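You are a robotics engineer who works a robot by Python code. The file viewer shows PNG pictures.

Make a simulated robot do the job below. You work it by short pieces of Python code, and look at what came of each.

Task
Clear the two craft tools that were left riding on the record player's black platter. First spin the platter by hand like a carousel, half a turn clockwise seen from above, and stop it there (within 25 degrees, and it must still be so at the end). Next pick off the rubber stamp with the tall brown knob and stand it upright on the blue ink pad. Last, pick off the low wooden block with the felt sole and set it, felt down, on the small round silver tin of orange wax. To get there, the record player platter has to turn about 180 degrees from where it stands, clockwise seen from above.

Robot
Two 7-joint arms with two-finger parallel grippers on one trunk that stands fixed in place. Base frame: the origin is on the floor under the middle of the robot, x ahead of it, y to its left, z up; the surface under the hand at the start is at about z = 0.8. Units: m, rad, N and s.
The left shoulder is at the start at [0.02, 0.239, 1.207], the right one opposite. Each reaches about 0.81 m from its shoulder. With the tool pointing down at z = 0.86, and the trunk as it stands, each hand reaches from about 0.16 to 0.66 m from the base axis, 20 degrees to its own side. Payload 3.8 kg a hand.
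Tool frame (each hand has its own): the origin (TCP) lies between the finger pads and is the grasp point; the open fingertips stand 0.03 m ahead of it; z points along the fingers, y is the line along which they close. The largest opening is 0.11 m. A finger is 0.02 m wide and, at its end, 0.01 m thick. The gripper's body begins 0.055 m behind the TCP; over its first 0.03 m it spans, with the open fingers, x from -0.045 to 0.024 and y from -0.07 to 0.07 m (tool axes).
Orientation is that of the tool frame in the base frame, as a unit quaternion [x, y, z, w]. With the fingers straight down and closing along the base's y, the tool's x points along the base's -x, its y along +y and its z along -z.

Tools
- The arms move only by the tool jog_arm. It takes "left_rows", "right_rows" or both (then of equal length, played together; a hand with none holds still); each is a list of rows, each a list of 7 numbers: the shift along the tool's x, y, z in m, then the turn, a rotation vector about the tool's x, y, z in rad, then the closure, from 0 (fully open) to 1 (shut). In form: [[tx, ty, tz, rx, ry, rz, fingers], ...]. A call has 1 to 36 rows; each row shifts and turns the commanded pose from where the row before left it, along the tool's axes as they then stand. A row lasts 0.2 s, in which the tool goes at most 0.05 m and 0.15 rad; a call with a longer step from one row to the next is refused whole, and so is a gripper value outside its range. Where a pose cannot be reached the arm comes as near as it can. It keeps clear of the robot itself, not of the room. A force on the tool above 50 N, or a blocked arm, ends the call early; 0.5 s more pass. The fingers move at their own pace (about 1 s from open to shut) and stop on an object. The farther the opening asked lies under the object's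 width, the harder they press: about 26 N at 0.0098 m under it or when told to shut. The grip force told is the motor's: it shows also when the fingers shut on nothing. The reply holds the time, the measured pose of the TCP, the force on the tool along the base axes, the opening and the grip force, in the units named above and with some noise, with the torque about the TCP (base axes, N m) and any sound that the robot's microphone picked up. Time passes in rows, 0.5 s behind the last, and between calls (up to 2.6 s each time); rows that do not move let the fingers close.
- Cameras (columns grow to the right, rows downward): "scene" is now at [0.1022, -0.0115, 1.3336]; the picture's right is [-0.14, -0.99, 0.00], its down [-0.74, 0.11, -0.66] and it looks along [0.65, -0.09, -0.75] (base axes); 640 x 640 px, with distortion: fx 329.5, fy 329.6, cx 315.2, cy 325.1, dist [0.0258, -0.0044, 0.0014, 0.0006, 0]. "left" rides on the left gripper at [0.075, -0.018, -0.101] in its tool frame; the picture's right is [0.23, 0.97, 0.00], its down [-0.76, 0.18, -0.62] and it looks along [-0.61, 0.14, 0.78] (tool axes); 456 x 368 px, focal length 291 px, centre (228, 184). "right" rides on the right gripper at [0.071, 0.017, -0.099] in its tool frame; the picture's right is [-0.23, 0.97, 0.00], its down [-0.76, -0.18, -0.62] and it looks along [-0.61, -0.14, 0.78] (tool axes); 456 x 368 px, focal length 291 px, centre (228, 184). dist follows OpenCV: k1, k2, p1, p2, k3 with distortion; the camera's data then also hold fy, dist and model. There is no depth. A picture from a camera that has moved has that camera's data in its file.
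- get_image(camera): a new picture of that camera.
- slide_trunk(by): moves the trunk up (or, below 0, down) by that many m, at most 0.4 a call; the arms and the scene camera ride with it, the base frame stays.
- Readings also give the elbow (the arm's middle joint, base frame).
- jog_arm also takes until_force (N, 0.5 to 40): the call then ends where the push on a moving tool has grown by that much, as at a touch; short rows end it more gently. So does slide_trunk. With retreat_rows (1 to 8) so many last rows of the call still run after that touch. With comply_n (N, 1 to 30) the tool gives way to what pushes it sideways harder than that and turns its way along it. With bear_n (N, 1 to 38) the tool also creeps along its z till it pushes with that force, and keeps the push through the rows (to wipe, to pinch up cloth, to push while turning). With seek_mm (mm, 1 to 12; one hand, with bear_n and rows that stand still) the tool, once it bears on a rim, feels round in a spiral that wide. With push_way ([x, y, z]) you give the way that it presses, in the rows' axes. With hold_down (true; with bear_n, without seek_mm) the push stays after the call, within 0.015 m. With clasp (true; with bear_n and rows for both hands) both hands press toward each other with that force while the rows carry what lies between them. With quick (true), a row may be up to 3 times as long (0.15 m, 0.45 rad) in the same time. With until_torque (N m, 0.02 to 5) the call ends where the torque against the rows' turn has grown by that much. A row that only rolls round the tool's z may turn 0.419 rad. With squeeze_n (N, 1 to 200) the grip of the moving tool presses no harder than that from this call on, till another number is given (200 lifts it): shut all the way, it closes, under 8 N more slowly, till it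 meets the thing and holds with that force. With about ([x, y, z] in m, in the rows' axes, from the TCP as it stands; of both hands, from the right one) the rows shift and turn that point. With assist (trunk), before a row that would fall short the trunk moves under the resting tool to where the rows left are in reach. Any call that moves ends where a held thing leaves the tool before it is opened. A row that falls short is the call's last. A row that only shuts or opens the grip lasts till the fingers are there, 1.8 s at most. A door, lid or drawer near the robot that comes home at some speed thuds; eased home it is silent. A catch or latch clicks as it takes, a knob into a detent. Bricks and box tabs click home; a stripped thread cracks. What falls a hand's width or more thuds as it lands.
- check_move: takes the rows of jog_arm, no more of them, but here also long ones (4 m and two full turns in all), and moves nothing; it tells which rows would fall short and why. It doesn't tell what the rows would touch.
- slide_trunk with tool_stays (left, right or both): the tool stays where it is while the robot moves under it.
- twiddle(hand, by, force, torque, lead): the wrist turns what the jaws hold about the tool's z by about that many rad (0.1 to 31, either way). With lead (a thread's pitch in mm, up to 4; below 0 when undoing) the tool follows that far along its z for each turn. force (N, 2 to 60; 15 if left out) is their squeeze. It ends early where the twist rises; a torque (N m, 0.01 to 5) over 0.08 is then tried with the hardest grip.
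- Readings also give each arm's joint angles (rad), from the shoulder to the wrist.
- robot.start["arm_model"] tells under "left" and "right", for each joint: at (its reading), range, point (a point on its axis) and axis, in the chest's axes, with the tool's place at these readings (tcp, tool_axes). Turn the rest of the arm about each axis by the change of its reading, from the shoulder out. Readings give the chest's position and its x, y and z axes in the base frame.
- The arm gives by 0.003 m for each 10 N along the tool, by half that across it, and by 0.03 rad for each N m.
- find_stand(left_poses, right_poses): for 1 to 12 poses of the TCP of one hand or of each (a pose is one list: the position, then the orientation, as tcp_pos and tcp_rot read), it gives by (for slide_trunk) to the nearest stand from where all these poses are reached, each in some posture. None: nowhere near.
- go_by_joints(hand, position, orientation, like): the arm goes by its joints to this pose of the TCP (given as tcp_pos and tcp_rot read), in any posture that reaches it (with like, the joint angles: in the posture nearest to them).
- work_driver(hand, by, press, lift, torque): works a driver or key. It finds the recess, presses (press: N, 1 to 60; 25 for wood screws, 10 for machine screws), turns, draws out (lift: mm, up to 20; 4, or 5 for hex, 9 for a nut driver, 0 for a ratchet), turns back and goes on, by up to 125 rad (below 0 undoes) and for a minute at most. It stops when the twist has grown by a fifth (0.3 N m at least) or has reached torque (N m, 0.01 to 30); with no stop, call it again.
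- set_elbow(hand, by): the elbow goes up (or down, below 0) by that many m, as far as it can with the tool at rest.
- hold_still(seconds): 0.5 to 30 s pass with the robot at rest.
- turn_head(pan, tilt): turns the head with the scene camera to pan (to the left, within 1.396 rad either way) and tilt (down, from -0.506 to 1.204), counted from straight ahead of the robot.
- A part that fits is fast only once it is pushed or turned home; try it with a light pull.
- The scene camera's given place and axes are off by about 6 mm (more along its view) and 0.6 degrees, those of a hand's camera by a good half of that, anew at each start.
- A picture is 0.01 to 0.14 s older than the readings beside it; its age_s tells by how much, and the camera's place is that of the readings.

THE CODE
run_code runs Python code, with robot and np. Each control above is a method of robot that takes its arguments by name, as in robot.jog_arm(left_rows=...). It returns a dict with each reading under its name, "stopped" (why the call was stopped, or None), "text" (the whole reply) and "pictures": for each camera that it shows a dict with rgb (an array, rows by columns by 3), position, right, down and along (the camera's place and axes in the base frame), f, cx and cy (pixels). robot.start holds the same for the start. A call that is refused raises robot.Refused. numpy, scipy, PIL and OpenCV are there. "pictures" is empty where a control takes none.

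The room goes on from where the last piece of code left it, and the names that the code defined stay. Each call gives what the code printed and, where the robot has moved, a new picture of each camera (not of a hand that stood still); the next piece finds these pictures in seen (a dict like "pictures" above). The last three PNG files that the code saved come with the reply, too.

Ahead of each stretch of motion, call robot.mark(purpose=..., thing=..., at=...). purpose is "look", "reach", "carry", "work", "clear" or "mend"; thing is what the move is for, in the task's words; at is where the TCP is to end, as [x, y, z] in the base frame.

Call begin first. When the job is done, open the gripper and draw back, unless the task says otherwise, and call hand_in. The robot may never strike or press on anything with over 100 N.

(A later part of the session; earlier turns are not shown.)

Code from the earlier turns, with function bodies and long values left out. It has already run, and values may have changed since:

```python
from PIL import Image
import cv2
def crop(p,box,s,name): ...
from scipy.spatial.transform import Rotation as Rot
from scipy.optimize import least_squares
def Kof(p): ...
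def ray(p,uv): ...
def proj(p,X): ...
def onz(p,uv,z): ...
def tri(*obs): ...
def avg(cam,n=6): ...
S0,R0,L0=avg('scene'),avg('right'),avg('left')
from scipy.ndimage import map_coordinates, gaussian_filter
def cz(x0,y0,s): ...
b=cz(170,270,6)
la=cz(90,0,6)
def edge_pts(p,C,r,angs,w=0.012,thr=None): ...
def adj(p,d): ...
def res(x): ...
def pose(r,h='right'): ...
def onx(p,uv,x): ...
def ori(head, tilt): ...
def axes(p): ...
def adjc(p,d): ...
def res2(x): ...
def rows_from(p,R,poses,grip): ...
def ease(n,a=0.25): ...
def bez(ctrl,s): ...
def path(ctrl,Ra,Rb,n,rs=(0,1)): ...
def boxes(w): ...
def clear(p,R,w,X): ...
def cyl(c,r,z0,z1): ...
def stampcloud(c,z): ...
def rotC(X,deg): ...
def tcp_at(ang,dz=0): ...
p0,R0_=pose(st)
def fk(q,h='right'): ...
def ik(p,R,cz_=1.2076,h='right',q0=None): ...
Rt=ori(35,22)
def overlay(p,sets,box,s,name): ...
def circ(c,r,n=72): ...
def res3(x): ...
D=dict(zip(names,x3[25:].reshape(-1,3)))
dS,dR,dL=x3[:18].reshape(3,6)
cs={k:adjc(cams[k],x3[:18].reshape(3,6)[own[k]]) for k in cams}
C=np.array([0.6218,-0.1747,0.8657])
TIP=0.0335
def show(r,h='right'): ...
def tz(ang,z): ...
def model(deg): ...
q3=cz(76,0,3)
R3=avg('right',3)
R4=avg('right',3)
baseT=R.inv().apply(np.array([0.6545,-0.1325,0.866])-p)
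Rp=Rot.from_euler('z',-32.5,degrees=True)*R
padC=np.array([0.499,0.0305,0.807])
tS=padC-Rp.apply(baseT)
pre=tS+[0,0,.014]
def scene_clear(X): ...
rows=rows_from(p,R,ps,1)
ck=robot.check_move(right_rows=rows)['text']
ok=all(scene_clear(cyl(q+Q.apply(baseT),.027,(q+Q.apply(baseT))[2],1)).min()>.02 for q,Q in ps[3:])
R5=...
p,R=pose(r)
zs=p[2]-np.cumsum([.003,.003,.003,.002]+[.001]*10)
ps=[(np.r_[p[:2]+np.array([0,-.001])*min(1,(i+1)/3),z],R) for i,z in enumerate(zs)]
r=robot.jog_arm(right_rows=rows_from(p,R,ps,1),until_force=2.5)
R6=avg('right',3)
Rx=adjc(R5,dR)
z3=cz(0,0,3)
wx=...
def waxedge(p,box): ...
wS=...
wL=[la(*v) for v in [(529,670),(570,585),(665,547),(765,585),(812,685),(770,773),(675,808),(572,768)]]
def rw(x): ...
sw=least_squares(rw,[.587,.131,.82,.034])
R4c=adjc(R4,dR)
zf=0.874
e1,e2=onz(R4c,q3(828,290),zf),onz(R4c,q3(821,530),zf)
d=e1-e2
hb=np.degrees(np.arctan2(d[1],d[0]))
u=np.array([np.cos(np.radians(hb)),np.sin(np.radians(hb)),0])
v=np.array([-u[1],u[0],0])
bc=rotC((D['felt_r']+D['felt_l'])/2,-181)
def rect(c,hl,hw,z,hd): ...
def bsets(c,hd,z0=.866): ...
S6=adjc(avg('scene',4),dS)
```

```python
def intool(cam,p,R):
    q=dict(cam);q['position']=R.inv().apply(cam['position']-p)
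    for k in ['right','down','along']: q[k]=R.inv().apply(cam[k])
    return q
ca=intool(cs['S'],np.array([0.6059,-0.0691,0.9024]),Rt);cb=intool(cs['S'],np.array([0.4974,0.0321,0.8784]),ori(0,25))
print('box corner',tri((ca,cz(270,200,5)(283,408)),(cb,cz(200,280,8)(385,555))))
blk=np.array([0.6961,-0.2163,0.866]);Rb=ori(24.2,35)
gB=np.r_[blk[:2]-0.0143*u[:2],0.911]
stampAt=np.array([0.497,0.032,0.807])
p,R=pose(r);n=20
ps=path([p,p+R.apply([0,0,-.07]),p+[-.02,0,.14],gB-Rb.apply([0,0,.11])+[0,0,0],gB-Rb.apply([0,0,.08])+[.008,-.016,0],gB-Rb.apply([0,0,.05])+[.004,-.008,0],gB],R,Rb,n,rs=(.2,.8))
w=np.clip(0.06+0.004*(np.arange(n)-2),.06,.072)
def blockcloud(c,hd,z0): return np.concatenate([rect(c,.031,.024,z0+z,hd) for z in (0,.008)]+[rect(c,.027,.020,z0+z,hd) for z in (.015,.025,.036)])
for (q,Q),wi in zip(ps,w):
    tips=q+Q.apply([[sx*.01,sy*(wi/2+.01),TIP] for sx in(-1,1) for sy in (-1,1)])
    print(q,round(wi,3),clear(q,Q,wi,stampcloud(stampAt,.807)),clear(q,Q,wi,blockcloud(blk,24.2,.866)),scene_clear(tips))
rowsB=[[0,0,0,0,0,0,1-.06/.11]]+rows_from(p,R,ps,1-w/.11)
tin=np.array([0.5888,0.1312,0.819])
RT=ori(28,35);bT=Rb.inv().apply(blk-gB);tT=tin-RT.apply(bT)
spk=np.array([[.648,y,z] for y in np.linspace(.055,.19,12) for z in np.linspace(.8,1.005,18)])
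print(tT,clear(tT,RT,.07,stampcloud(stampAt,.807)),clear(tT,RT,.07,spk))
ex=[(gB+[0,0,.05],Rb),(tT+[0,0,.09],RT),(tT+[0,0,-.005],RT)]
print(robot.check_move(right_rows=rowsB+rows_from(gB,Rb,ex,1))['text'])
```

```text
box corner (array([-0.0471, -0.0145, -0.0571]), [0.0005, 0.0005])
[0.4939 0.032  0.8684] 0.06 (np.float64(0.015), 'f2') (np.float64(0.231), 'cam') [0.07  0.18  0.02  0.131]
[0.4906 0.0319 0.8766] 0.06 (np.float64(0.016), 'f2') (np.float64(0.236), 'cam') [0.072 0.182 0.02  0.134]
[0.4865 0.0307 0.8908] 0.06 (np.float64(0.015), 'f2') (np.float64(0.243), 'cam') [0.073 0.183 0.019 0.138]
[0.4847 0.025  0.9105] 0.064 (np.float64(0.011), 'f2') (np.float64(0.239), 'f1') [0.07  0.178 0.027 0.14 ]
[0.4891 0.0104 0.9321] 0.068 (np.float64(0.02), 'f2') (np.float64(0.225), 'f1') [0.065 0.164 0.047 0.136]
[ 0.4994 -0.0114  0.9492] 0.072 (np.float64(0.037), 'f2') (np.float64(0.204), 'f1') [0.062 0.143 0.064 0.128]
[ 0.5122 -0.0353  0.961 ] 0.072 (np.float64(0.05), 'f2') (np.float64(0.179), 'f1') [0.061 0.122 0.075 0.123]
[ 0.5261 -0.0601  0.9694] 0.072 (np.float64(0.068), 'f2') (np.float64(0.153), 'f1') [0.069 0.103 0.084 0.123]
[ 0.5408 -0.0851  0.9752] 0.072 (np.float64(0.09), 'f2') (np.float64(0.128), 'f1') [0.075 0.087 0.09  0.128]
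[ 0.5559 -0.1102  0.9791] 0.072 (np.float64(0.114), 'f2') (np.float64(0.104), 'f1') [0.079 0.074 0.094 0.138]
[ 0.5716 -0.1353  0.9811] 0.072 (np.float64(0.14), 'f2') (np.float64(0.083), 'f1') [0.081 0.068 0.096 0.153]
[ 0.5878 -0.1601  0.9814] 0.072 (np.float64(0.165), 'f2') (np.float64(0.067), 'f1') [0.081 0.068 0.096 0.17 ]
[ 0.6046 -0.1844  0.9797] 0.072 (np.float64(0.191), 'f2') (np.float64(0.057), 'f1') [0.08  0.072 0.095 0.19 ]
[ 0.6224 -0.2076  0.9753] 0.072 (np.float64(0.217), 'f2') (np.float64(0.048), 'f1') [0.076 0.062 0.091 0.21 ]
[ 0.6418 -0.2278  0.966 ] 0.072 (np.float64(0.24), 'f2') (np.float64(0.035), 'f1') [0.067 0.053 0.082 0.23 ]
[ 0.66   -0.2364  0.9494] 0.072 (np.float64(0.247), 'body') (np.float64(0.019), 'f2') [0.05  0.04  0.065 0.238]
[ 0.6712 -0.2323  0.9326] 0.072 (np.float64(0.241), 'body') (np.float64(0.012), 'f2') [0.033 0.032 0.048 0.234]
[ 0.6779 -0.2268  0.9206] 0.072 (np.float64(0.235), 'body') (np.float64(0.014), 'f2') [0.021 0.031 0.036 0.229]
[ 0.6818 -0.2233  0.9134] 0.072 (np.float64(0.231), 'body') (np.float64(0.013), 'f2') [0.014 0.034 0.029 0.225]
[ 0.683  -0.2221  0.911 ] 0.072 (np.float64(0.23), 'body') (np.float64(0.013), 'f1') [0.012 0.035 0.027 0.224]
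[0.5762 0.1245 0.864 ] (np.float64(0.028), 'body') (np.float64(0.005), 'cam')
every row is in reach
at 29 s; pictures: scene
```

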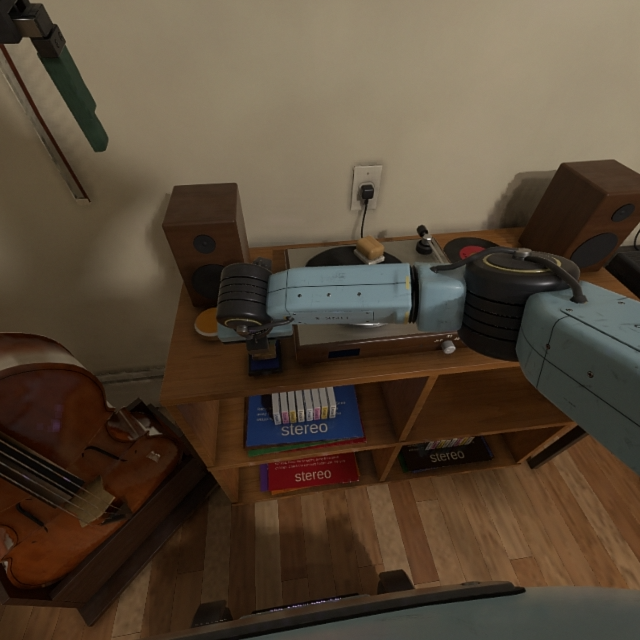

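```python
p,R=pose(r)
up=p+[-0.012,0,0.058]
ps0=path([p,up],R,R,5)
robot.mark(purpose='clear',thing='rubber stamp with the tall brown knob',at=[float(v) for v in up])
r=robot.jog_arm(right_rows=[[0,0,0,0,0,0,1-.058/.11]]+rows_from(p,R,ps0,1-.058/.11));show(r)
crop(robot.get_image(camera='right')['pictures']['right'],(120,40,330,230),4,'a.png')
if r['stopped'] is None:
    p,R=pose(r);n=18
    ps=path([p,p+[.015,-.03,.05],gB-Rb.apply([0,0,.10]),gB-Rb.apply([0,0,.08])+[.005,-.01,0],gB-Rb.apply([0,0,.05])+[.001,-.002,0],gB],R,Rb,n,rs=(.08,.8))
    w=np.clip(0.058+0.004*(np.arange(n)-2),.058,.072)
    c1=min(clear(q,Q,wi,stampcloud(stampAt,.807))[0] for (q,Q),wi in zip(ps,w));c2=min(clear(q,Q,wi,blockcloud(blk,24.2,.866))[0] for (q,Q),wi in zip(ps,w))
    rows=rows_from(p,R,ps,1-w/.11);ck=robot.check_move(right_rows=rows)['text'];print(c1,c2,ck)
    if min(c1,c2)>=.011 and 'every row' in ck:
        robot.mark(purpose='reach',thing='low wooden block with the felt sole',at=[float(v) for v in gB])
        r=robot.jog_arm(right_rows=rows);show(r);print(gB)
        R7=adjc(avg('right',3),dR)
        overlay(R7,[(rect(blk,.031,.024,.874,24.2),(0,255,255)),(rect(blk,.027,.020,.898,24.2),(255,0,0))],(110,30,350,230),5,'b.png')
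```

```text
t 30.6 stopped None
right_tcp_pos: [0.4845, 0.0317, 0.9242]
right_tcp_rot: [0.976, 0.001, 0.217, 0.0]
right_wrist_force: [0.3, 0.7, 0.2]
right_torque: [0.03, 0.0, -0.01]
right_gripper_width: 0.0574
right_gripper_force: 0.1
right_joint angles: [1.278, 0.148, -1.552, 1.557, -2.292, 1.477, 1.435]
right_elbow: [0.3271, -0.2591, 1.1142]
right joints allow a turn about the tool's z of: [1.92, -4.712]
chest position: [0.0001, -0.0011, 1.2072]
0.02 0.013 every row is in reach
t 34.6 stopped None
right_tcp_pos: [0.6817, -0.2242, 0.9103]
right_tcp_rot: [0.933, 0.197, 0.294, -0.063]
right_wrist_force: [-0.2, 0.4, 0.0]
right_torque: [0.0, 0.01, 0.0]
right_gripper_width: 0.0731
right_gripper_force: 0.0
right_joint angles: [1.257, 0.492, -1.405, 0.93, -1.81, 0.808, 0.019]
right_elbow: [0.3066, -0.3671, 1.1181]
right joints allow a turn about the tool's z of: [3.142, -2.967]
chest position: [0.0008, 0.0001, 1.2071]
[ 0.683  -0.2221  0.911 ]
at 35 s; pictures: scene, right, a.png, b.png
```

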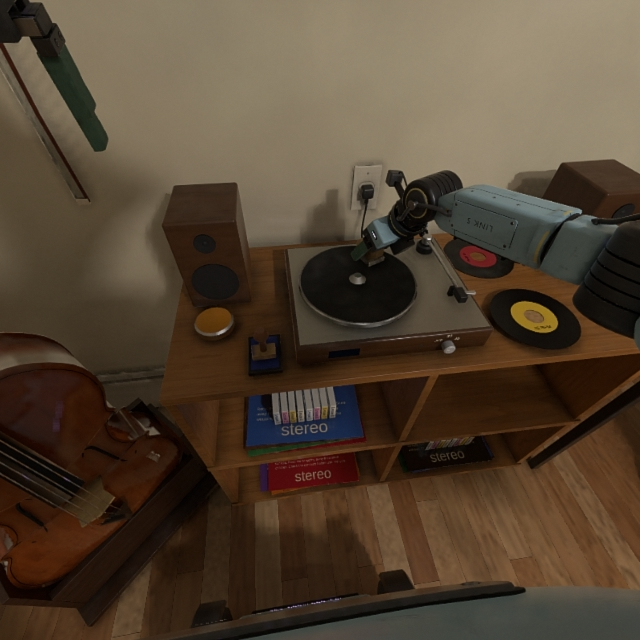

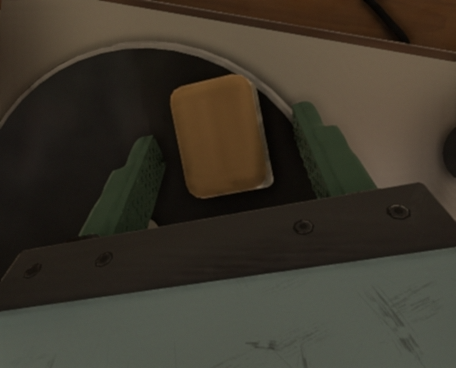

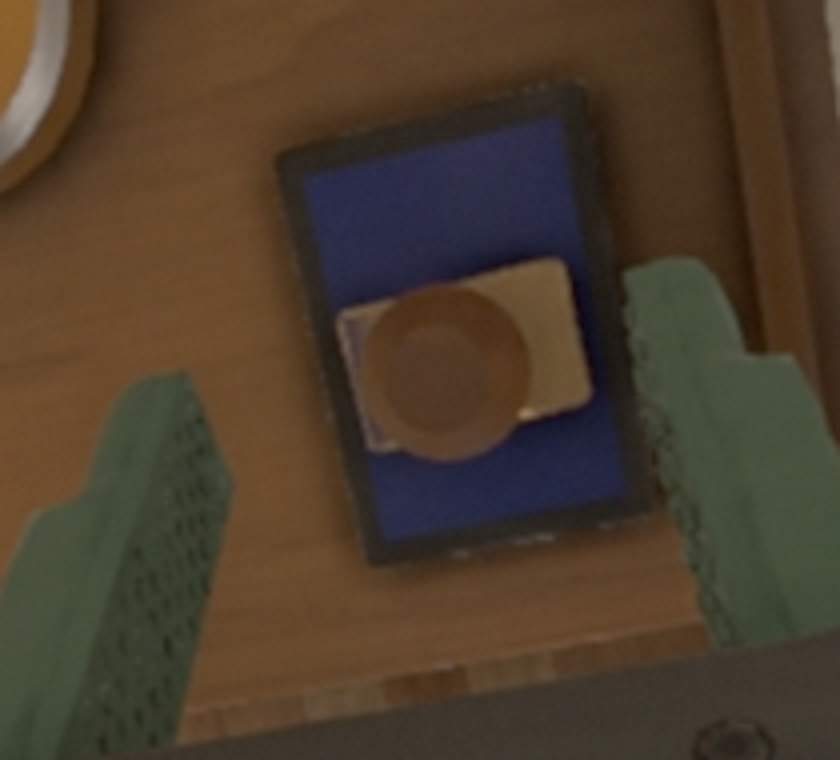

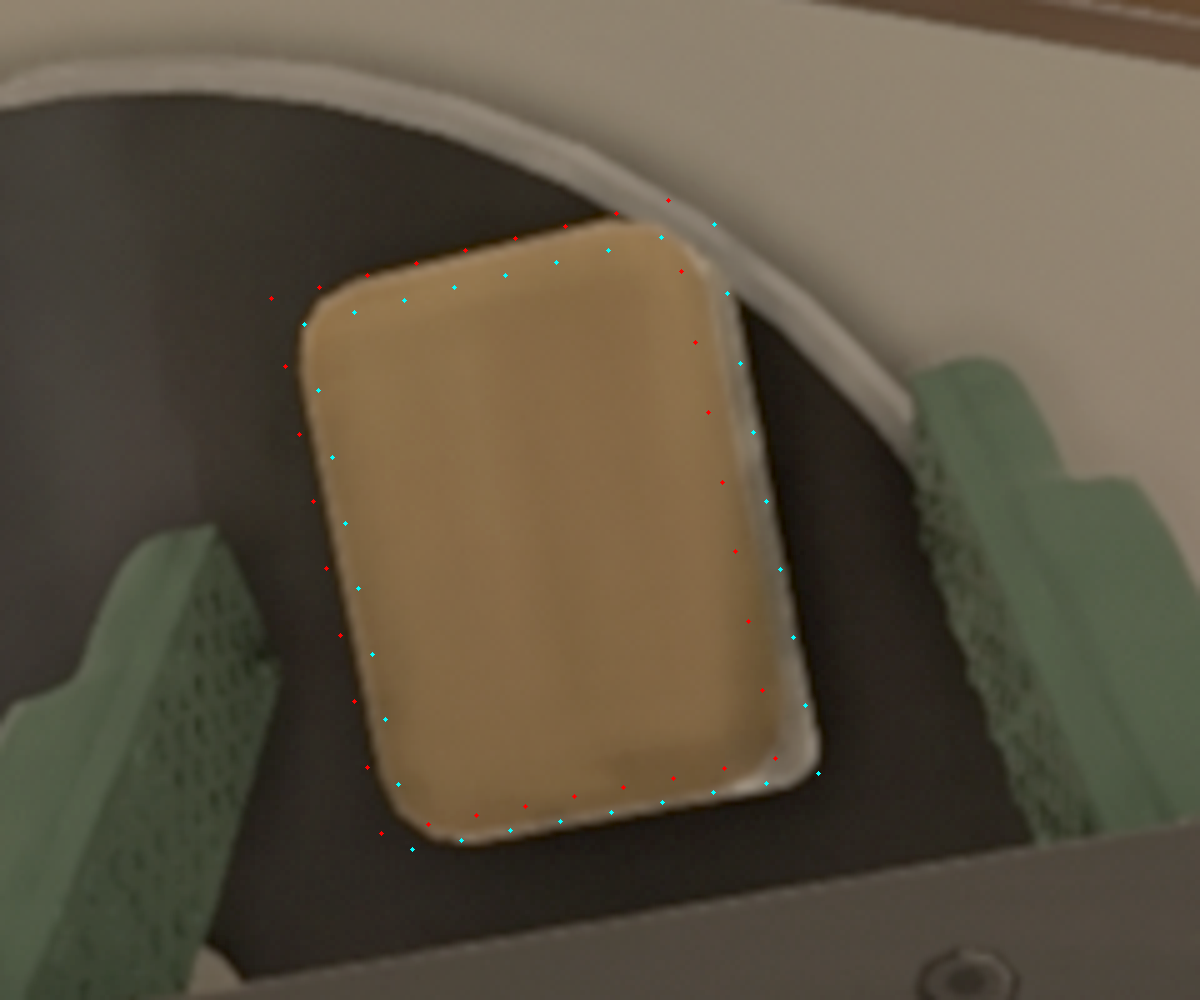

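```python
robot.mark(purpose='reach',thing='low wooden block with the felt sole',at=[float(v) for v in gB])
r=robot.jog_arm(right_rows=[[0,0,0,0,0,0,1]],squeeze_n=18);show(r)
R8=adjc(avg('right',3),dR)
blk2=blk-0.0012*np.array([-u[1],u[0],0])
overlay(R8,[(rect(blk2,.031,.024,.874,24.2),(0,255,255)),(rect(blk2,.027,.020,.898,24.2),(255,0,0))],(110,30,350,230),5,'b.png')
# check the size of the hand camera's housing against the start picture
Ac=R0_.inv().apply(axes(R0).T)
camT=np.array([np.array([.071,.017,-.099])+sx*.014*Ac[0]+sy*.014*Ac[1]+sz*Ac[2] for sx in(-1,1) for sy in(-1,1) for sz in (0,-.035)])
overlay(cs['S'],[(p0+R0_.apply(camT),(255,0,0))],(520,30,640,160),6,'a.png')
p,R=pose(r);bT=R.inv().apply(blk2-p)
RT=Rot.from_euler('z',3,degrees=True)*R;tT=tin-RT.apply(bT);pre=tT+[0,0,.015]
ps=path([p,p+[0,0,.055],p+[-.07,.04,.05],pre+[-.005,-.14,.085],pre+[0,0,.11],pre+[0,0,.06],pre],R,RT,21,rs=(.15,.8))
for q,Q in ps:
    bb=q+Q.apply(bT)
    body=q+Q.apply([[x_,y_,z_] for x_ in(-.047,.026) for y_ in (-.07,.07) for z_ in (-.11,-.055)])
    bcl=blockcloud(bb,26,bb[2]);sc=stampcloud(stampAt,.807)
    print(q,scene_clear(bcl),scene_clear(q+Q.apply(camT))[3],scene_clear(body).min(),clear(q,Q,.04,sc)[0],np.linalg.norm(bcl[:,None]-sc[None],axis=2).min().round(3))
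rows=rows_from(p,R,ps,1);print(robot.check_move(right_rows=rows)['text'])
```

```text
t 36.0 stopped None
right_tcp_pos: [0.6817, -0.2241, 0.9105]
right_tcp_rot: [0.933, 0.197, 0.294, -0.063]
right_wrist_force: [-0.3, 0.0, 0.6]
right_mean force: [0.0, 0.02, 0.01]
right_torque: [-0.02, 0.0, 0.01]
right_gripper_width: 0.0442
right_gripper_force: 15.9
right_joint angles: [1.257, 0.492, -1.405, 0.93, -1.81, 0.808, 0.019]
right_elbow: [0.305, -0.3661, 1.1181]
right joints allow a turn about the tool's z of: [3.142, -2.967]
chest position: [0.0007, -0.0, 1.2071]
[ 0.6816 -0.2241  0.9132] [0.003 0.033 0.018 0.237] 0.279 0.055 0.231 0.268
[ 0.6805 -0.2233  0.9211] [0.011 0.032 0.026 0.236] 0.279 0.062 0.232 0.268
[ 0.6754 -0.219   0.9327] [0.022 0.026 0.037 0.232] 0.277 0.074 0.23 0.265
[ 0.665  -0.2076  0.9432] [0.033 0.021 0.048 0.221] 0.268 0.088 0.22 0.253
[ 0.6518 -0.1888  0.9507] [0.04  0.026 0.055 0.202] 0.252 0.102 0.203 0.232
[ 0.6384 -0.1645  0.9558] [0.045 0.031 0.06  0.178] 0.23 0.108 0.183 0.205
[ 0.6267 -0.139   0.9591] [0.049 0.035 0.064 0.152] 0.207 0.108 0.162 0.179
[ 0.6166 -0.1128  0.9614] [0.051 0.041 0.066 0.126] 0.184 0.105 0.143 0.153
[ 0.6078 -0.086   0.9629] [0.052 0.06  0.067 0.099] 0.162 0.106 0.127 0.128
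[ 0.6001 -0.0589  0.964 ] [0.053 0.084 0.068 0.073] 0.141 0.105 0.112 0.104
[ 0.5935 -0.0314  0.9643] [0.054 0.11  0.069 0.05 ] 0.123 0.1 0.097 0.084
[ 0.5878 -0.0038  0.9639] [0.057 0.136 0.068 0.033] 0.108 0.102 0.089 0.07
[0.5831 0.024  0.9624] [0.071 0.163 0.071 0.025] 0.097 0.106 0.088 0.063
[0.5793 0.0518 0.9592] [0.091 0.19  0.082 0.016] 0.089 0.086 0.093 0.065
[0.5765 0.0791 0.9528] [0.112 0.216 0.098 0.019] 0.081 0.066 0.095 0.07
[0.5748 0.104  0.94  ] [0.132 0.239 0.113 0.02 ] 0.072 0.054 0.084 0.075
[0.5743 0.1185 0.9209] [0.144 0.253 0.121 0.021] 0.059 0.051 0.067 0.081
[0.5743 0.1228 0.9027] [0.148 0.258 0.123 0.021] 0.05 0.051 0.052 0.08
[0.5743 0.1236 0.8893] [0.148 0.258 0.124 0.021] 0.048 0.051 0.041 0.076
[0.5743 0.1237 0.8812] [0.148 0.258 0.124 0.021] 0.047 0.051 0.036 0.073
[0.5743 0.1237 0.8785] [0.148 0.258 0.124 0.021] 0.047 0.051 0.034 0.073
every row is in reach
at 36 s; pictures: scene, right, b.png, a.png
```

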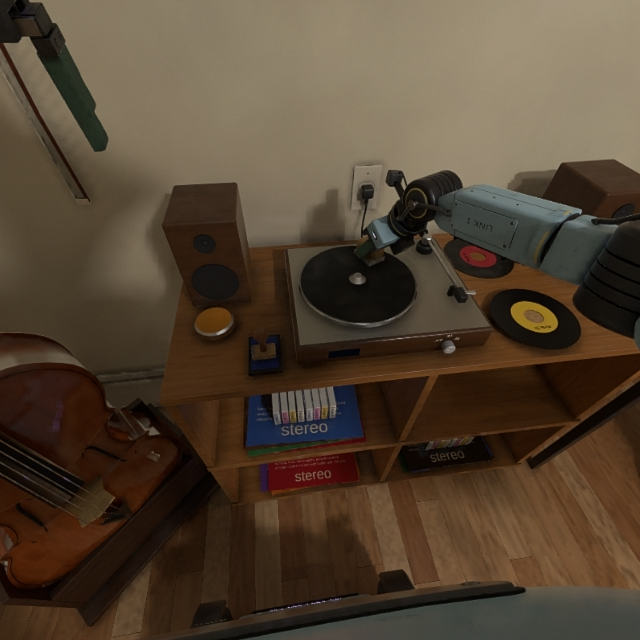

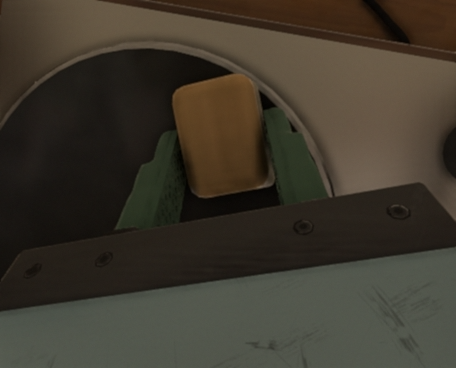

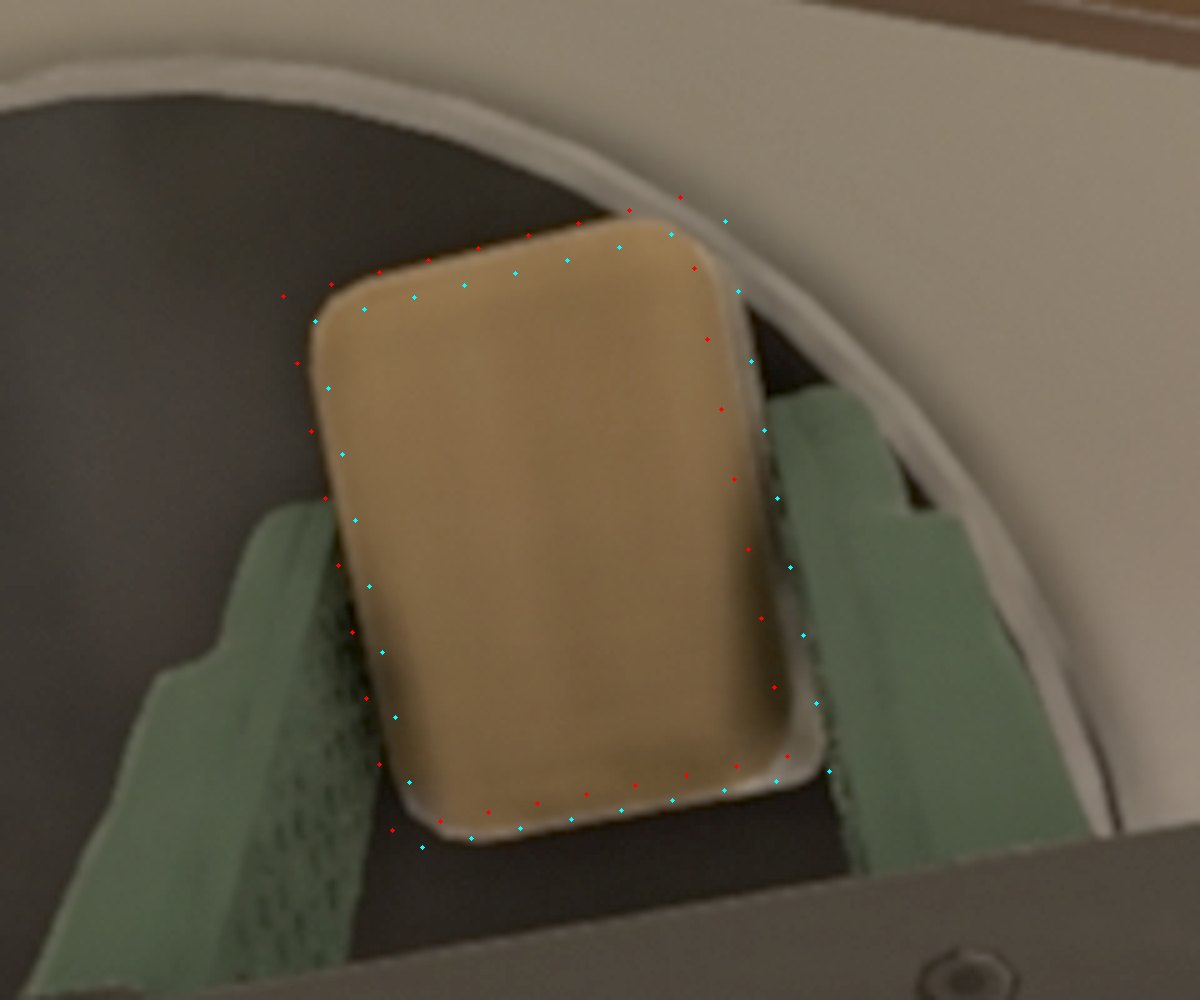

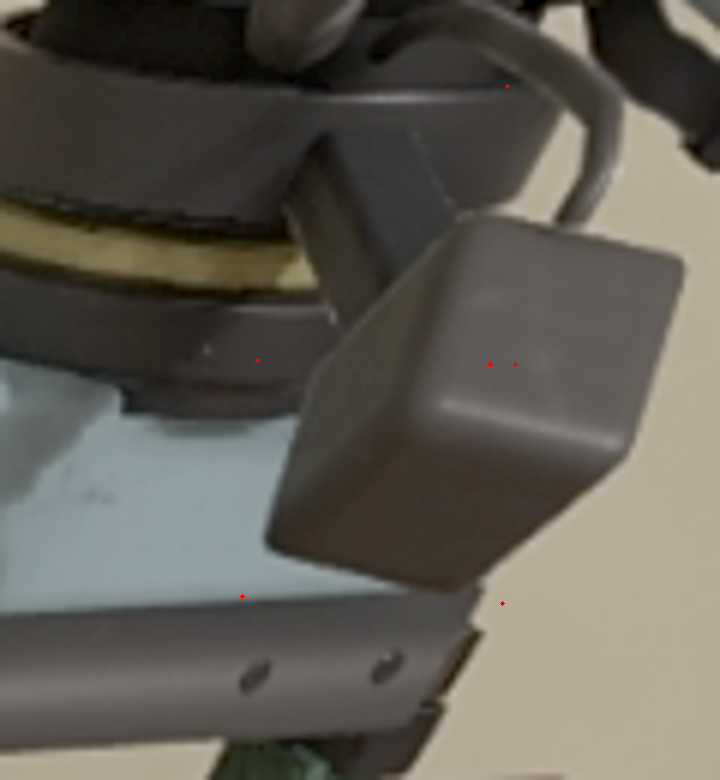

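```python
Sbefore=avg('scene',6)
ps=path([p,p+[0,0,.06],p+[-.06,.035,.05],pre+[-.012,-.14,.08],pre+[-.014,-.003,.105],pre+[-.004,0,.06],pre],R,RT,21,rs=(.15,.8))
rows=rows_from(p,R,ps,1);ck=robot.check_move(right_rows=rows)['text'];print(ck)
if 'every row' in ck:
    robot.mark(purpose='carry',thing='low wooden block with the felt sole',at=[float(v) for v in tT])
    r=robot.jog_arm(right_rows=rows);show(r);print(pre,RT.as_quat())
    p,R=pose(r);bb=p+R.apply(bT);print(bb)
    R9=adjc(avg('right',3),dR)
    overlay(R9,[(rect(bb,.031,.024,bb[2]+.008,27.2),(0,255,255)),(circ(tin,.036,36),(255,0,0))],(110,30,350,230),5,'b.png')
    L9=adjc(avg('left',3),dL)
    overlay(L9,[(rect(bb,.031,.024,bb[2]+.008,27.2),(0,255,255)),(circ(tin,.036,36),(255,0,0))],(100,0,260,120),6,'a.png')
```

```text
every row is in reach
t 40.6 stopped None
right_tcp_pos: [0.5726, 0.1244, 0.8768]
right_tcp_rot: [0.927, 0.223, 0.293, -0.068]
right_wrist_force: [-0.1, -0.3, 0.3]
right_torque: [0.01, -0.01, 0.0]
right_gripper_width: 0.0442
right_gripper_force: 15.8
right_joint angles: [1.216, -0.12, -1.588, 0.942, -2.311, 0.922, 0.806]
right_elbow: [0.3186, -0.1722, 1.0939]
right joints allow a turn about the tool's z of: [2.618, -4.014]
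chest position: [0.0001, -0.0007, 1.2065]
[0.5743 0.1237 0.8785] [ 0.9277  0.2214  0.2923 -0.0707]
[0.5872 0.1317 0.8323]
at 41 s; pictures: scene, right, b.png, a.png
```

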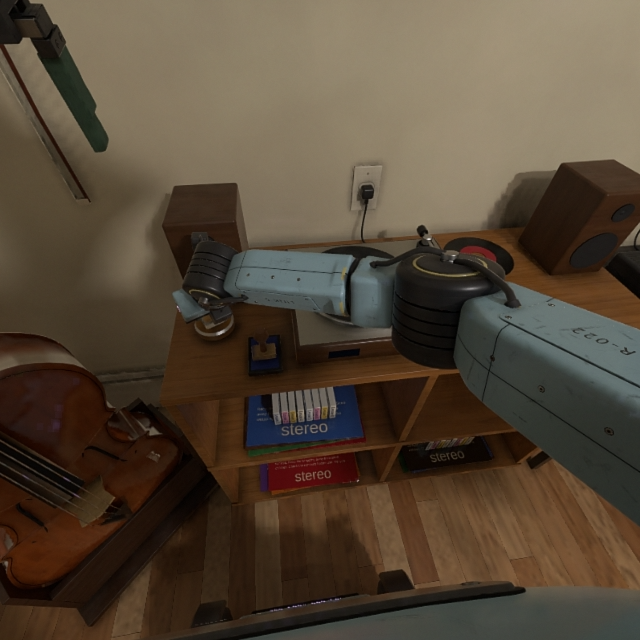

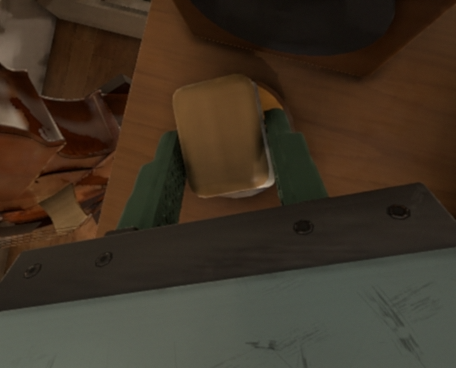

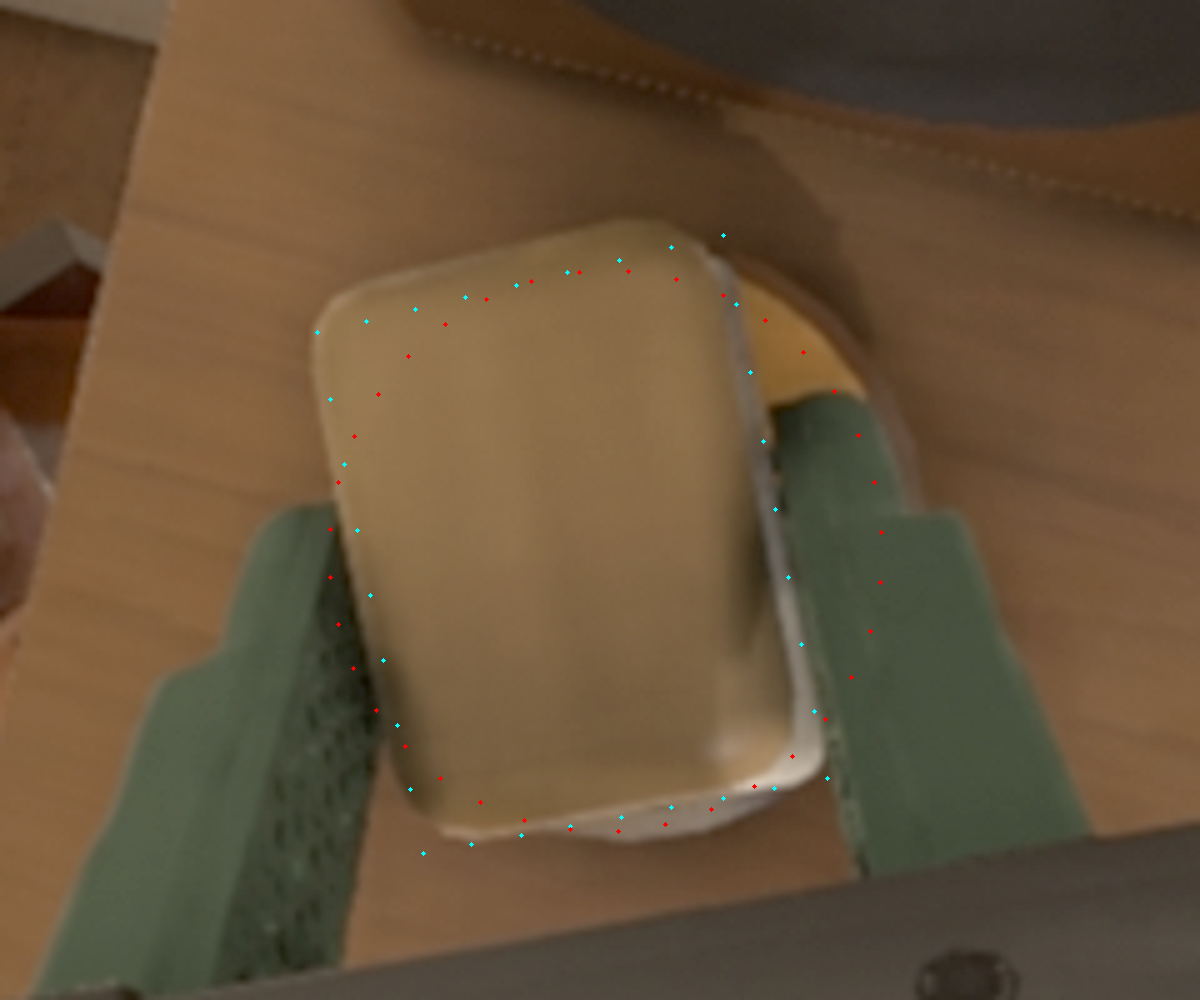

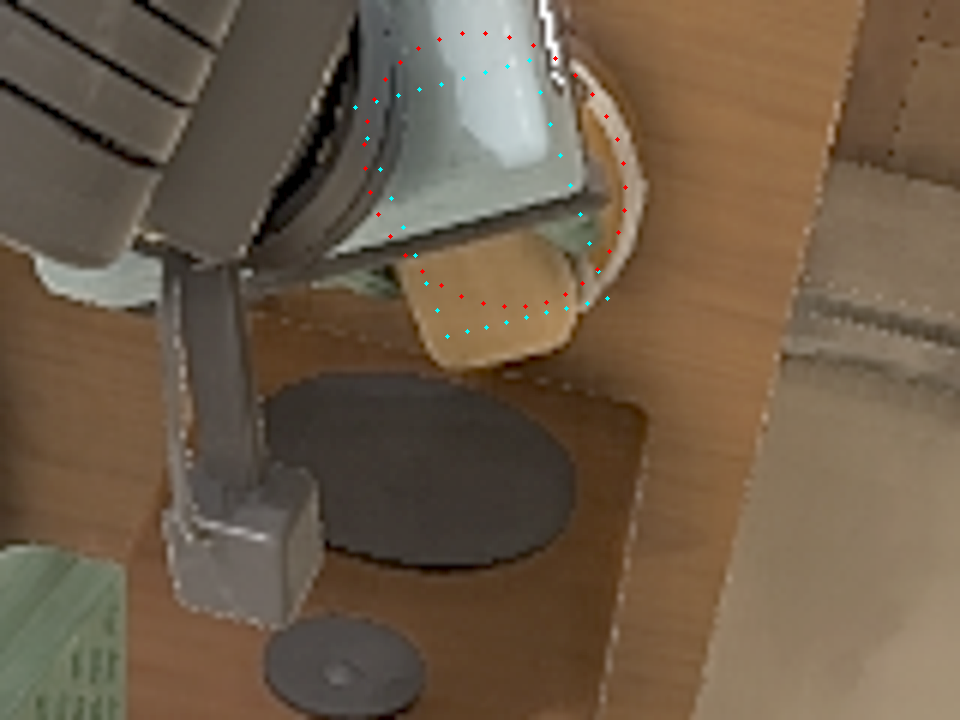

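```python
p,R=pose(r)
zs=p[2]-np.cumsum([.003,.003,.002,.002]+[.001]*11)
ps=[(np.r_[p[:2]+np.array([.003,-.0005])*min(1,(i+1)/3),z],R) for i,z in enumerate(zs)]
robot.mark(purpose='carry',thing='low wooden block with the felt sole',at=[float(v) for v in tT+[.001,0,0]])
r=robot.jog_arm(right_rows=rows_from(p,R,ps,1),until_force=2.5);show(r);print(tT)
crop(avg('right',3),(110,30,350,230),4,'b.png');crop(avg('scene',3),(165,270,295,385),8,'a.png')
```

```text
t 43.8 stopped stopped in row 13 (right hand): the force on the tool changed by as much as was asked; the commanded pose now lies on the row's line, as far along as the tool got
right_tcp_pos: [0.577, 0.1224, 0.8626]
right_tcp_rot: [0.927, 0.223, 0.293, -0.069]
right_wrist_force: [0.0, -0.6, 0.0]
right_torque: [0.0, -0.02, 0.03]
right_gripper_width: 0.0442
right_gripper_force: 15.4
right_joint angles: [1.192, -0.145, -1.593, 0.874, -2.313, 0.878, 0.78]
right_elbow: [0.3117, -0.1644, 1.0914]
right joints allow a turn about the tool's z of: [2.618, -4.014]
chest position: [-0.0, -0.0007, 1.2065]
stopped in row 13 (right hand): the force on the tool changed by as much as was asked; the commanded pose now lies on the row's line, as far along as the tool got
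[0.5743 0.1237 0.8635]
at 44 s; pictures: scene, right, b.png, a.png
```

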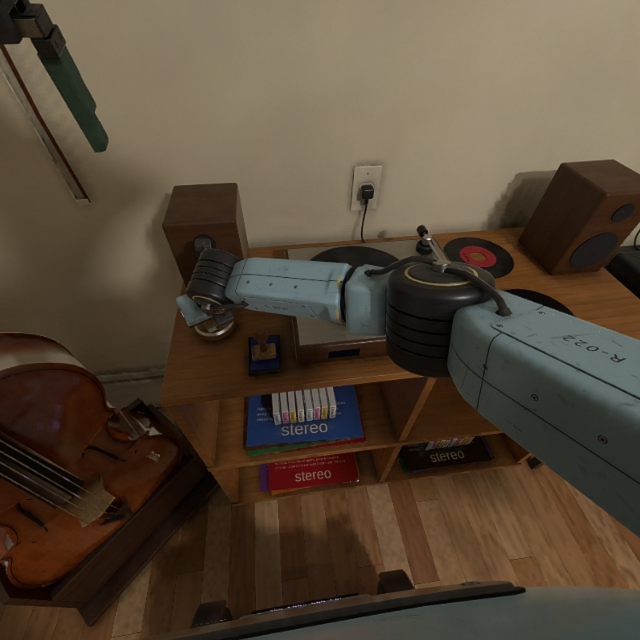

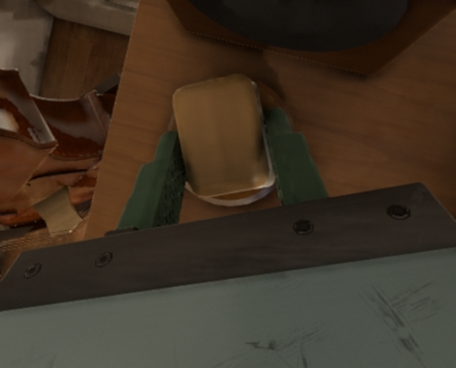

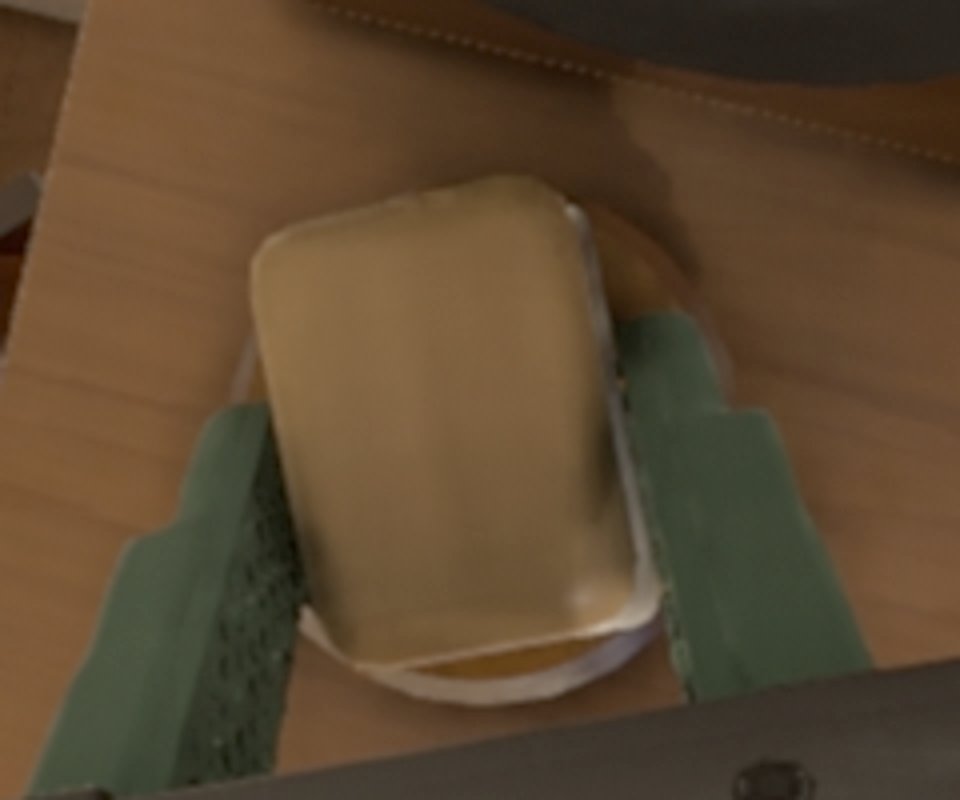

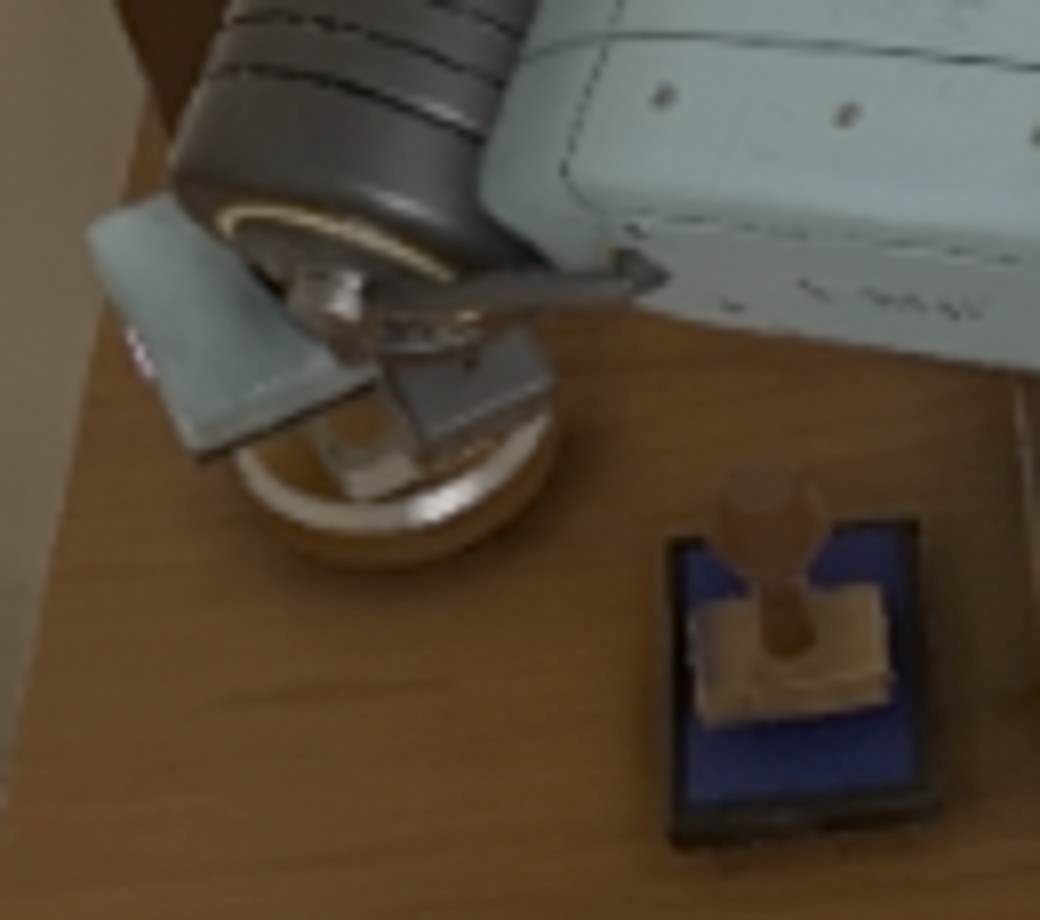

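```python
p,R=pose(r);bb=p+R.apply(bT)
endp=np.array([0.485,0.01,1.06]);n=12
ps=path([p,p+[-.015,-.008,.06],p+[-.03,-.018,.12],endp],R,R,n)
w=np.clip(.072+.012*(np.arange(n)-3),.072,.11)
c1=min(clear(q,Q,wi,stampcloud(stampAt,.807))[0] for (q,Q),wi in zip(ps,w));c2=min(clear(q,Q,wi,blockcloud(bb,27.2,bb[2]))[0] for (q,Q),wi in zip(ps,w))
rows=[[0,0,0,0,0,0,1-.072/.11]]+rows_from(p,R,ps,np.clip(1-w/.11,0,1));ck=robot.check_move(right_rows=rows)['text'];print(c1,c2,ck)
if min(c1,c2)>=.01 and 'every row' in ck:
    robot.mark(purpose='clear',thing='low wooden block with the felt sole',at=[float(v) for v in endp])
    r=robot.jog_arm(right_rows=rows);show(r)
    Se=avg('scene',8)
    crop(Se,(165,270,295,385),8,'a.png')
    def top(pic):
        cam=adjc(pic,dS);g=np.linspace(.13,-.13,400);X,Y=np.meshgrid(g,g,indexing='ij')
        uv=proj(cam,np.stack([X.ravel()+C[0],Y.ravel()+C[1],np.full(X.size,C[2])],1))
        im=map_coordinates(gaussian_filter(pic['rgb'].astype(float).mean(2),.7),[uv[:,1]-.5,uv[:,0]-.5],order=1).reshape(X.shape)
        return np.clip((im-8)*9,0,255).astype(np.uint8)
    Image.fromarray(np.hstack([top(S0),top(Sbefore),top(Se)])).save('b.png')
    Image.fromarray(np.vstack([S0['rgb'][150:400,140:640],Se['rgb'][150:400,140:640]])).resize((1000,1000),Image.BICUBIC).save('c.png')
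```

```text
0.028 0.014 every row is in reach
t 47.0 stopped None
right_tcp_pos: [0.484, 0.0093, 1.059]
right_tcp_rot: [0.927, 0.223, 0.293, -0.07]
right_wrist_force: [1.1, 0.0, 1.2]
right_torque: [0.03, 0.04, 0.04]
right_gripper_width: 0.1082
right_gripper_force: 0.2
right_joint angles: [1.454, 0.38, -1.415, 1.868, -2.161, 1.375, 1.018]
right_elbow: [0.3261, -0.3314, 1.1728]
right joints allow a turn about the tool's z of: [2.618, -4.363]
chest position: [0.0001, -0.0007, 1.2065]
at 47 s; pictures: scene, right, a.png, b.png, c.png
```

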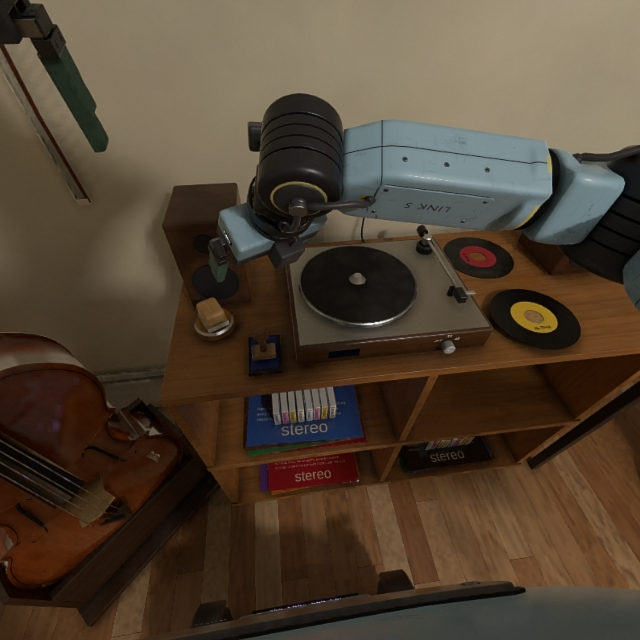

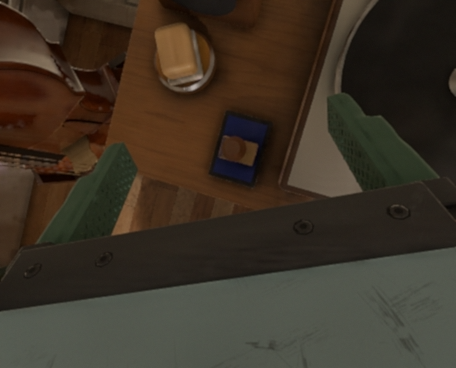

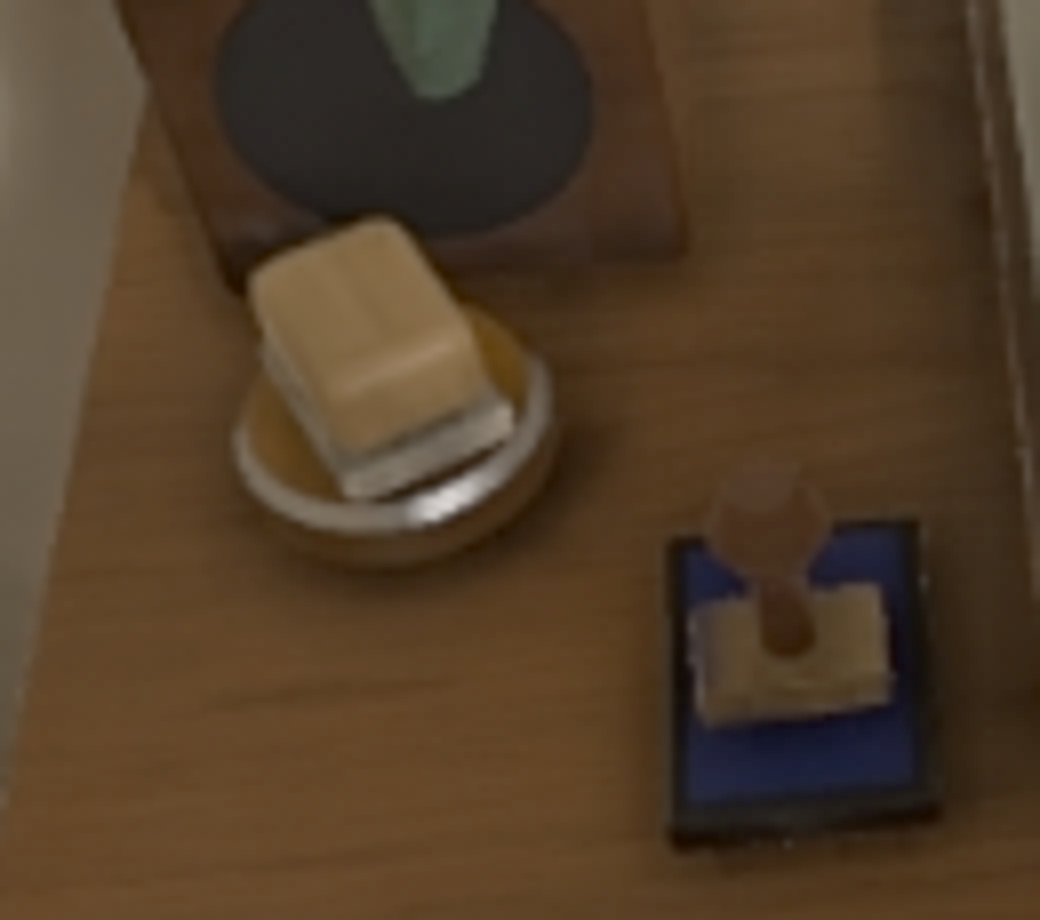

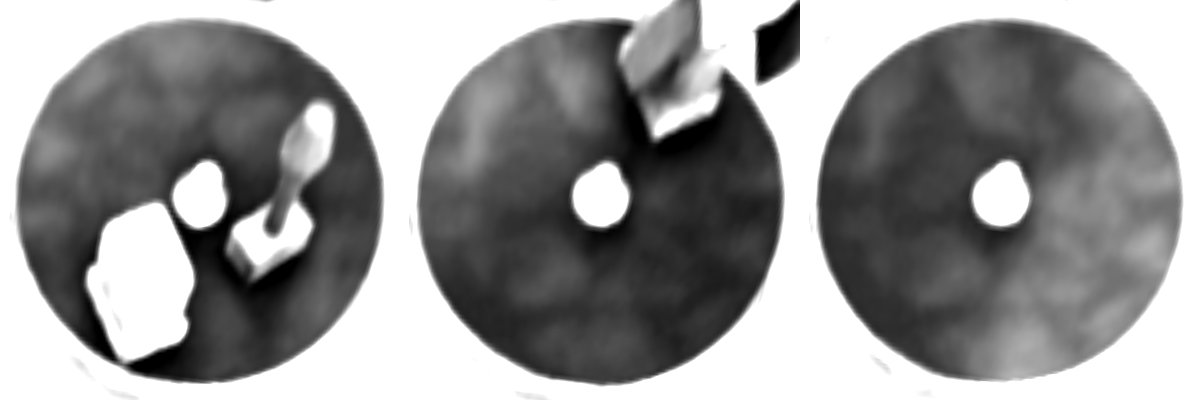

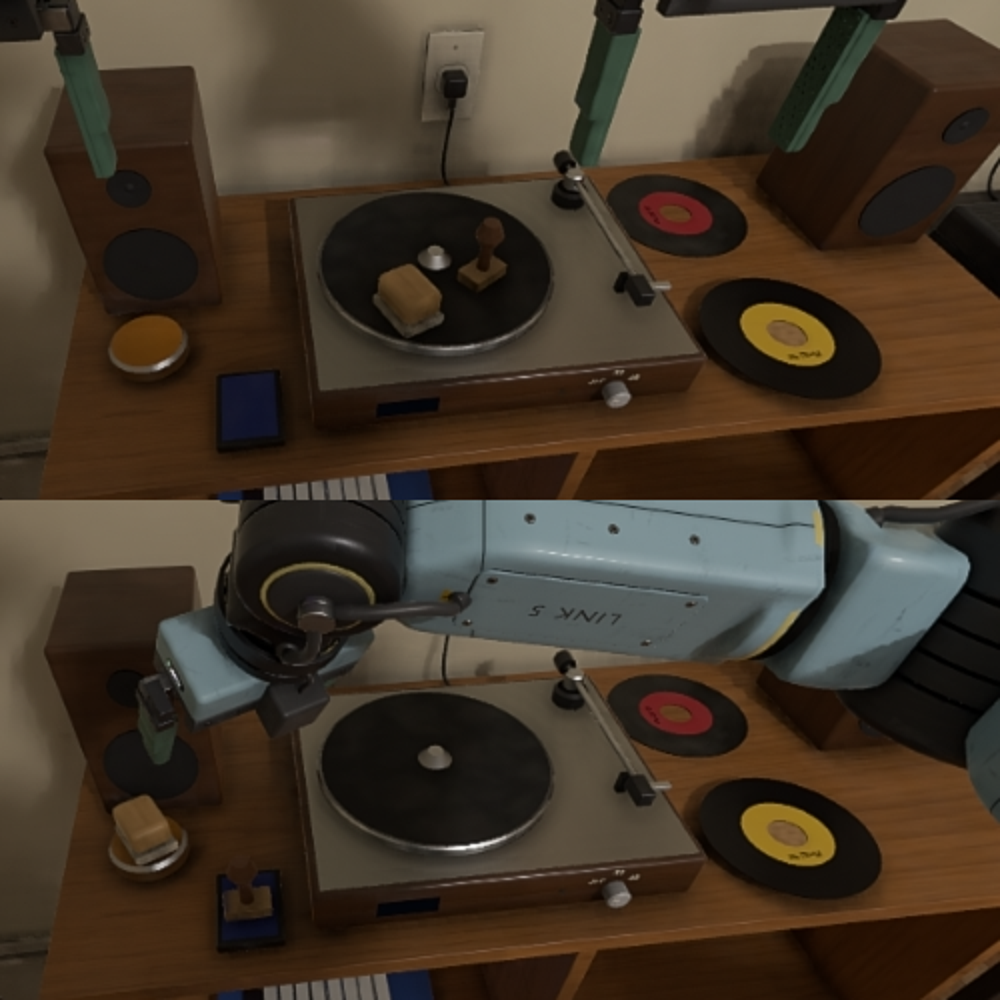

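```python
def polar(pic):
    cam=adjc(pic,dS);rs=np.linspace(.03,.113,56);th=np.radians(np.arange(360));Rg_,T=np.meshgrid(rs,th,indexing='ij')
    uv=proj(cam,np.stack([C[0]+(Rg_*np.cos(T)).ravel(),C[1]+(Rg_*np.sin(T)).ravel(),np.full(T.size,C[2])],1))
    A=pic['rgb'].astype(float);g=A.mean(2)
    bad=((gaussian_filter(g,.7)>33)|(gaussian_filter(A[...,0]-A[...,2],.7)>16))
    m=(~(cv2.dilate(bad.astype(np.uint8),np.ones((7,7)))>0)).astype(float)
    lg=np.log(g+1);sm=lambda s:gaussian_filter(lg*m,s)/(gaussian_filter(m,s)+1e-6)
    f=lambda im:map_coordinates(im,[uv[:,1]-.5,uv[:,0]-.5],order=1).reshape(T.shape)
    return f(sm(1.2)-sm(5)),f(m)>.99
def angle(p1,p2):
    (a1,m1),(a2,m2)=polar(p1),polar(p2);sc=[]
    for k in range(360):
        m=m1&np.roll(m2,k,1);sc.append(np.corrcoef(a1[m],np.roll(a2,k,1)[m])[0,1])
    sc=np.array(sc);k=int(sc.argmax());far=np.abs((np.arange(360)-k+180)%360-180)>20
    return k,round(sc[k],2),round(sc[far].max(),2)
print('clockwise from start',angle(S0,Se),'since block pick',angle(Sbefore,Se))
```

```text
clockwise from start (179, np.float64(0.84), np.float64(0.24)) since block pick (0, np.float64(0.62), np.float64(0.26))
at 47 s; pictures: none, as the robot has not moved
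```

Request:
hand_in()

```text
Handed in.
```

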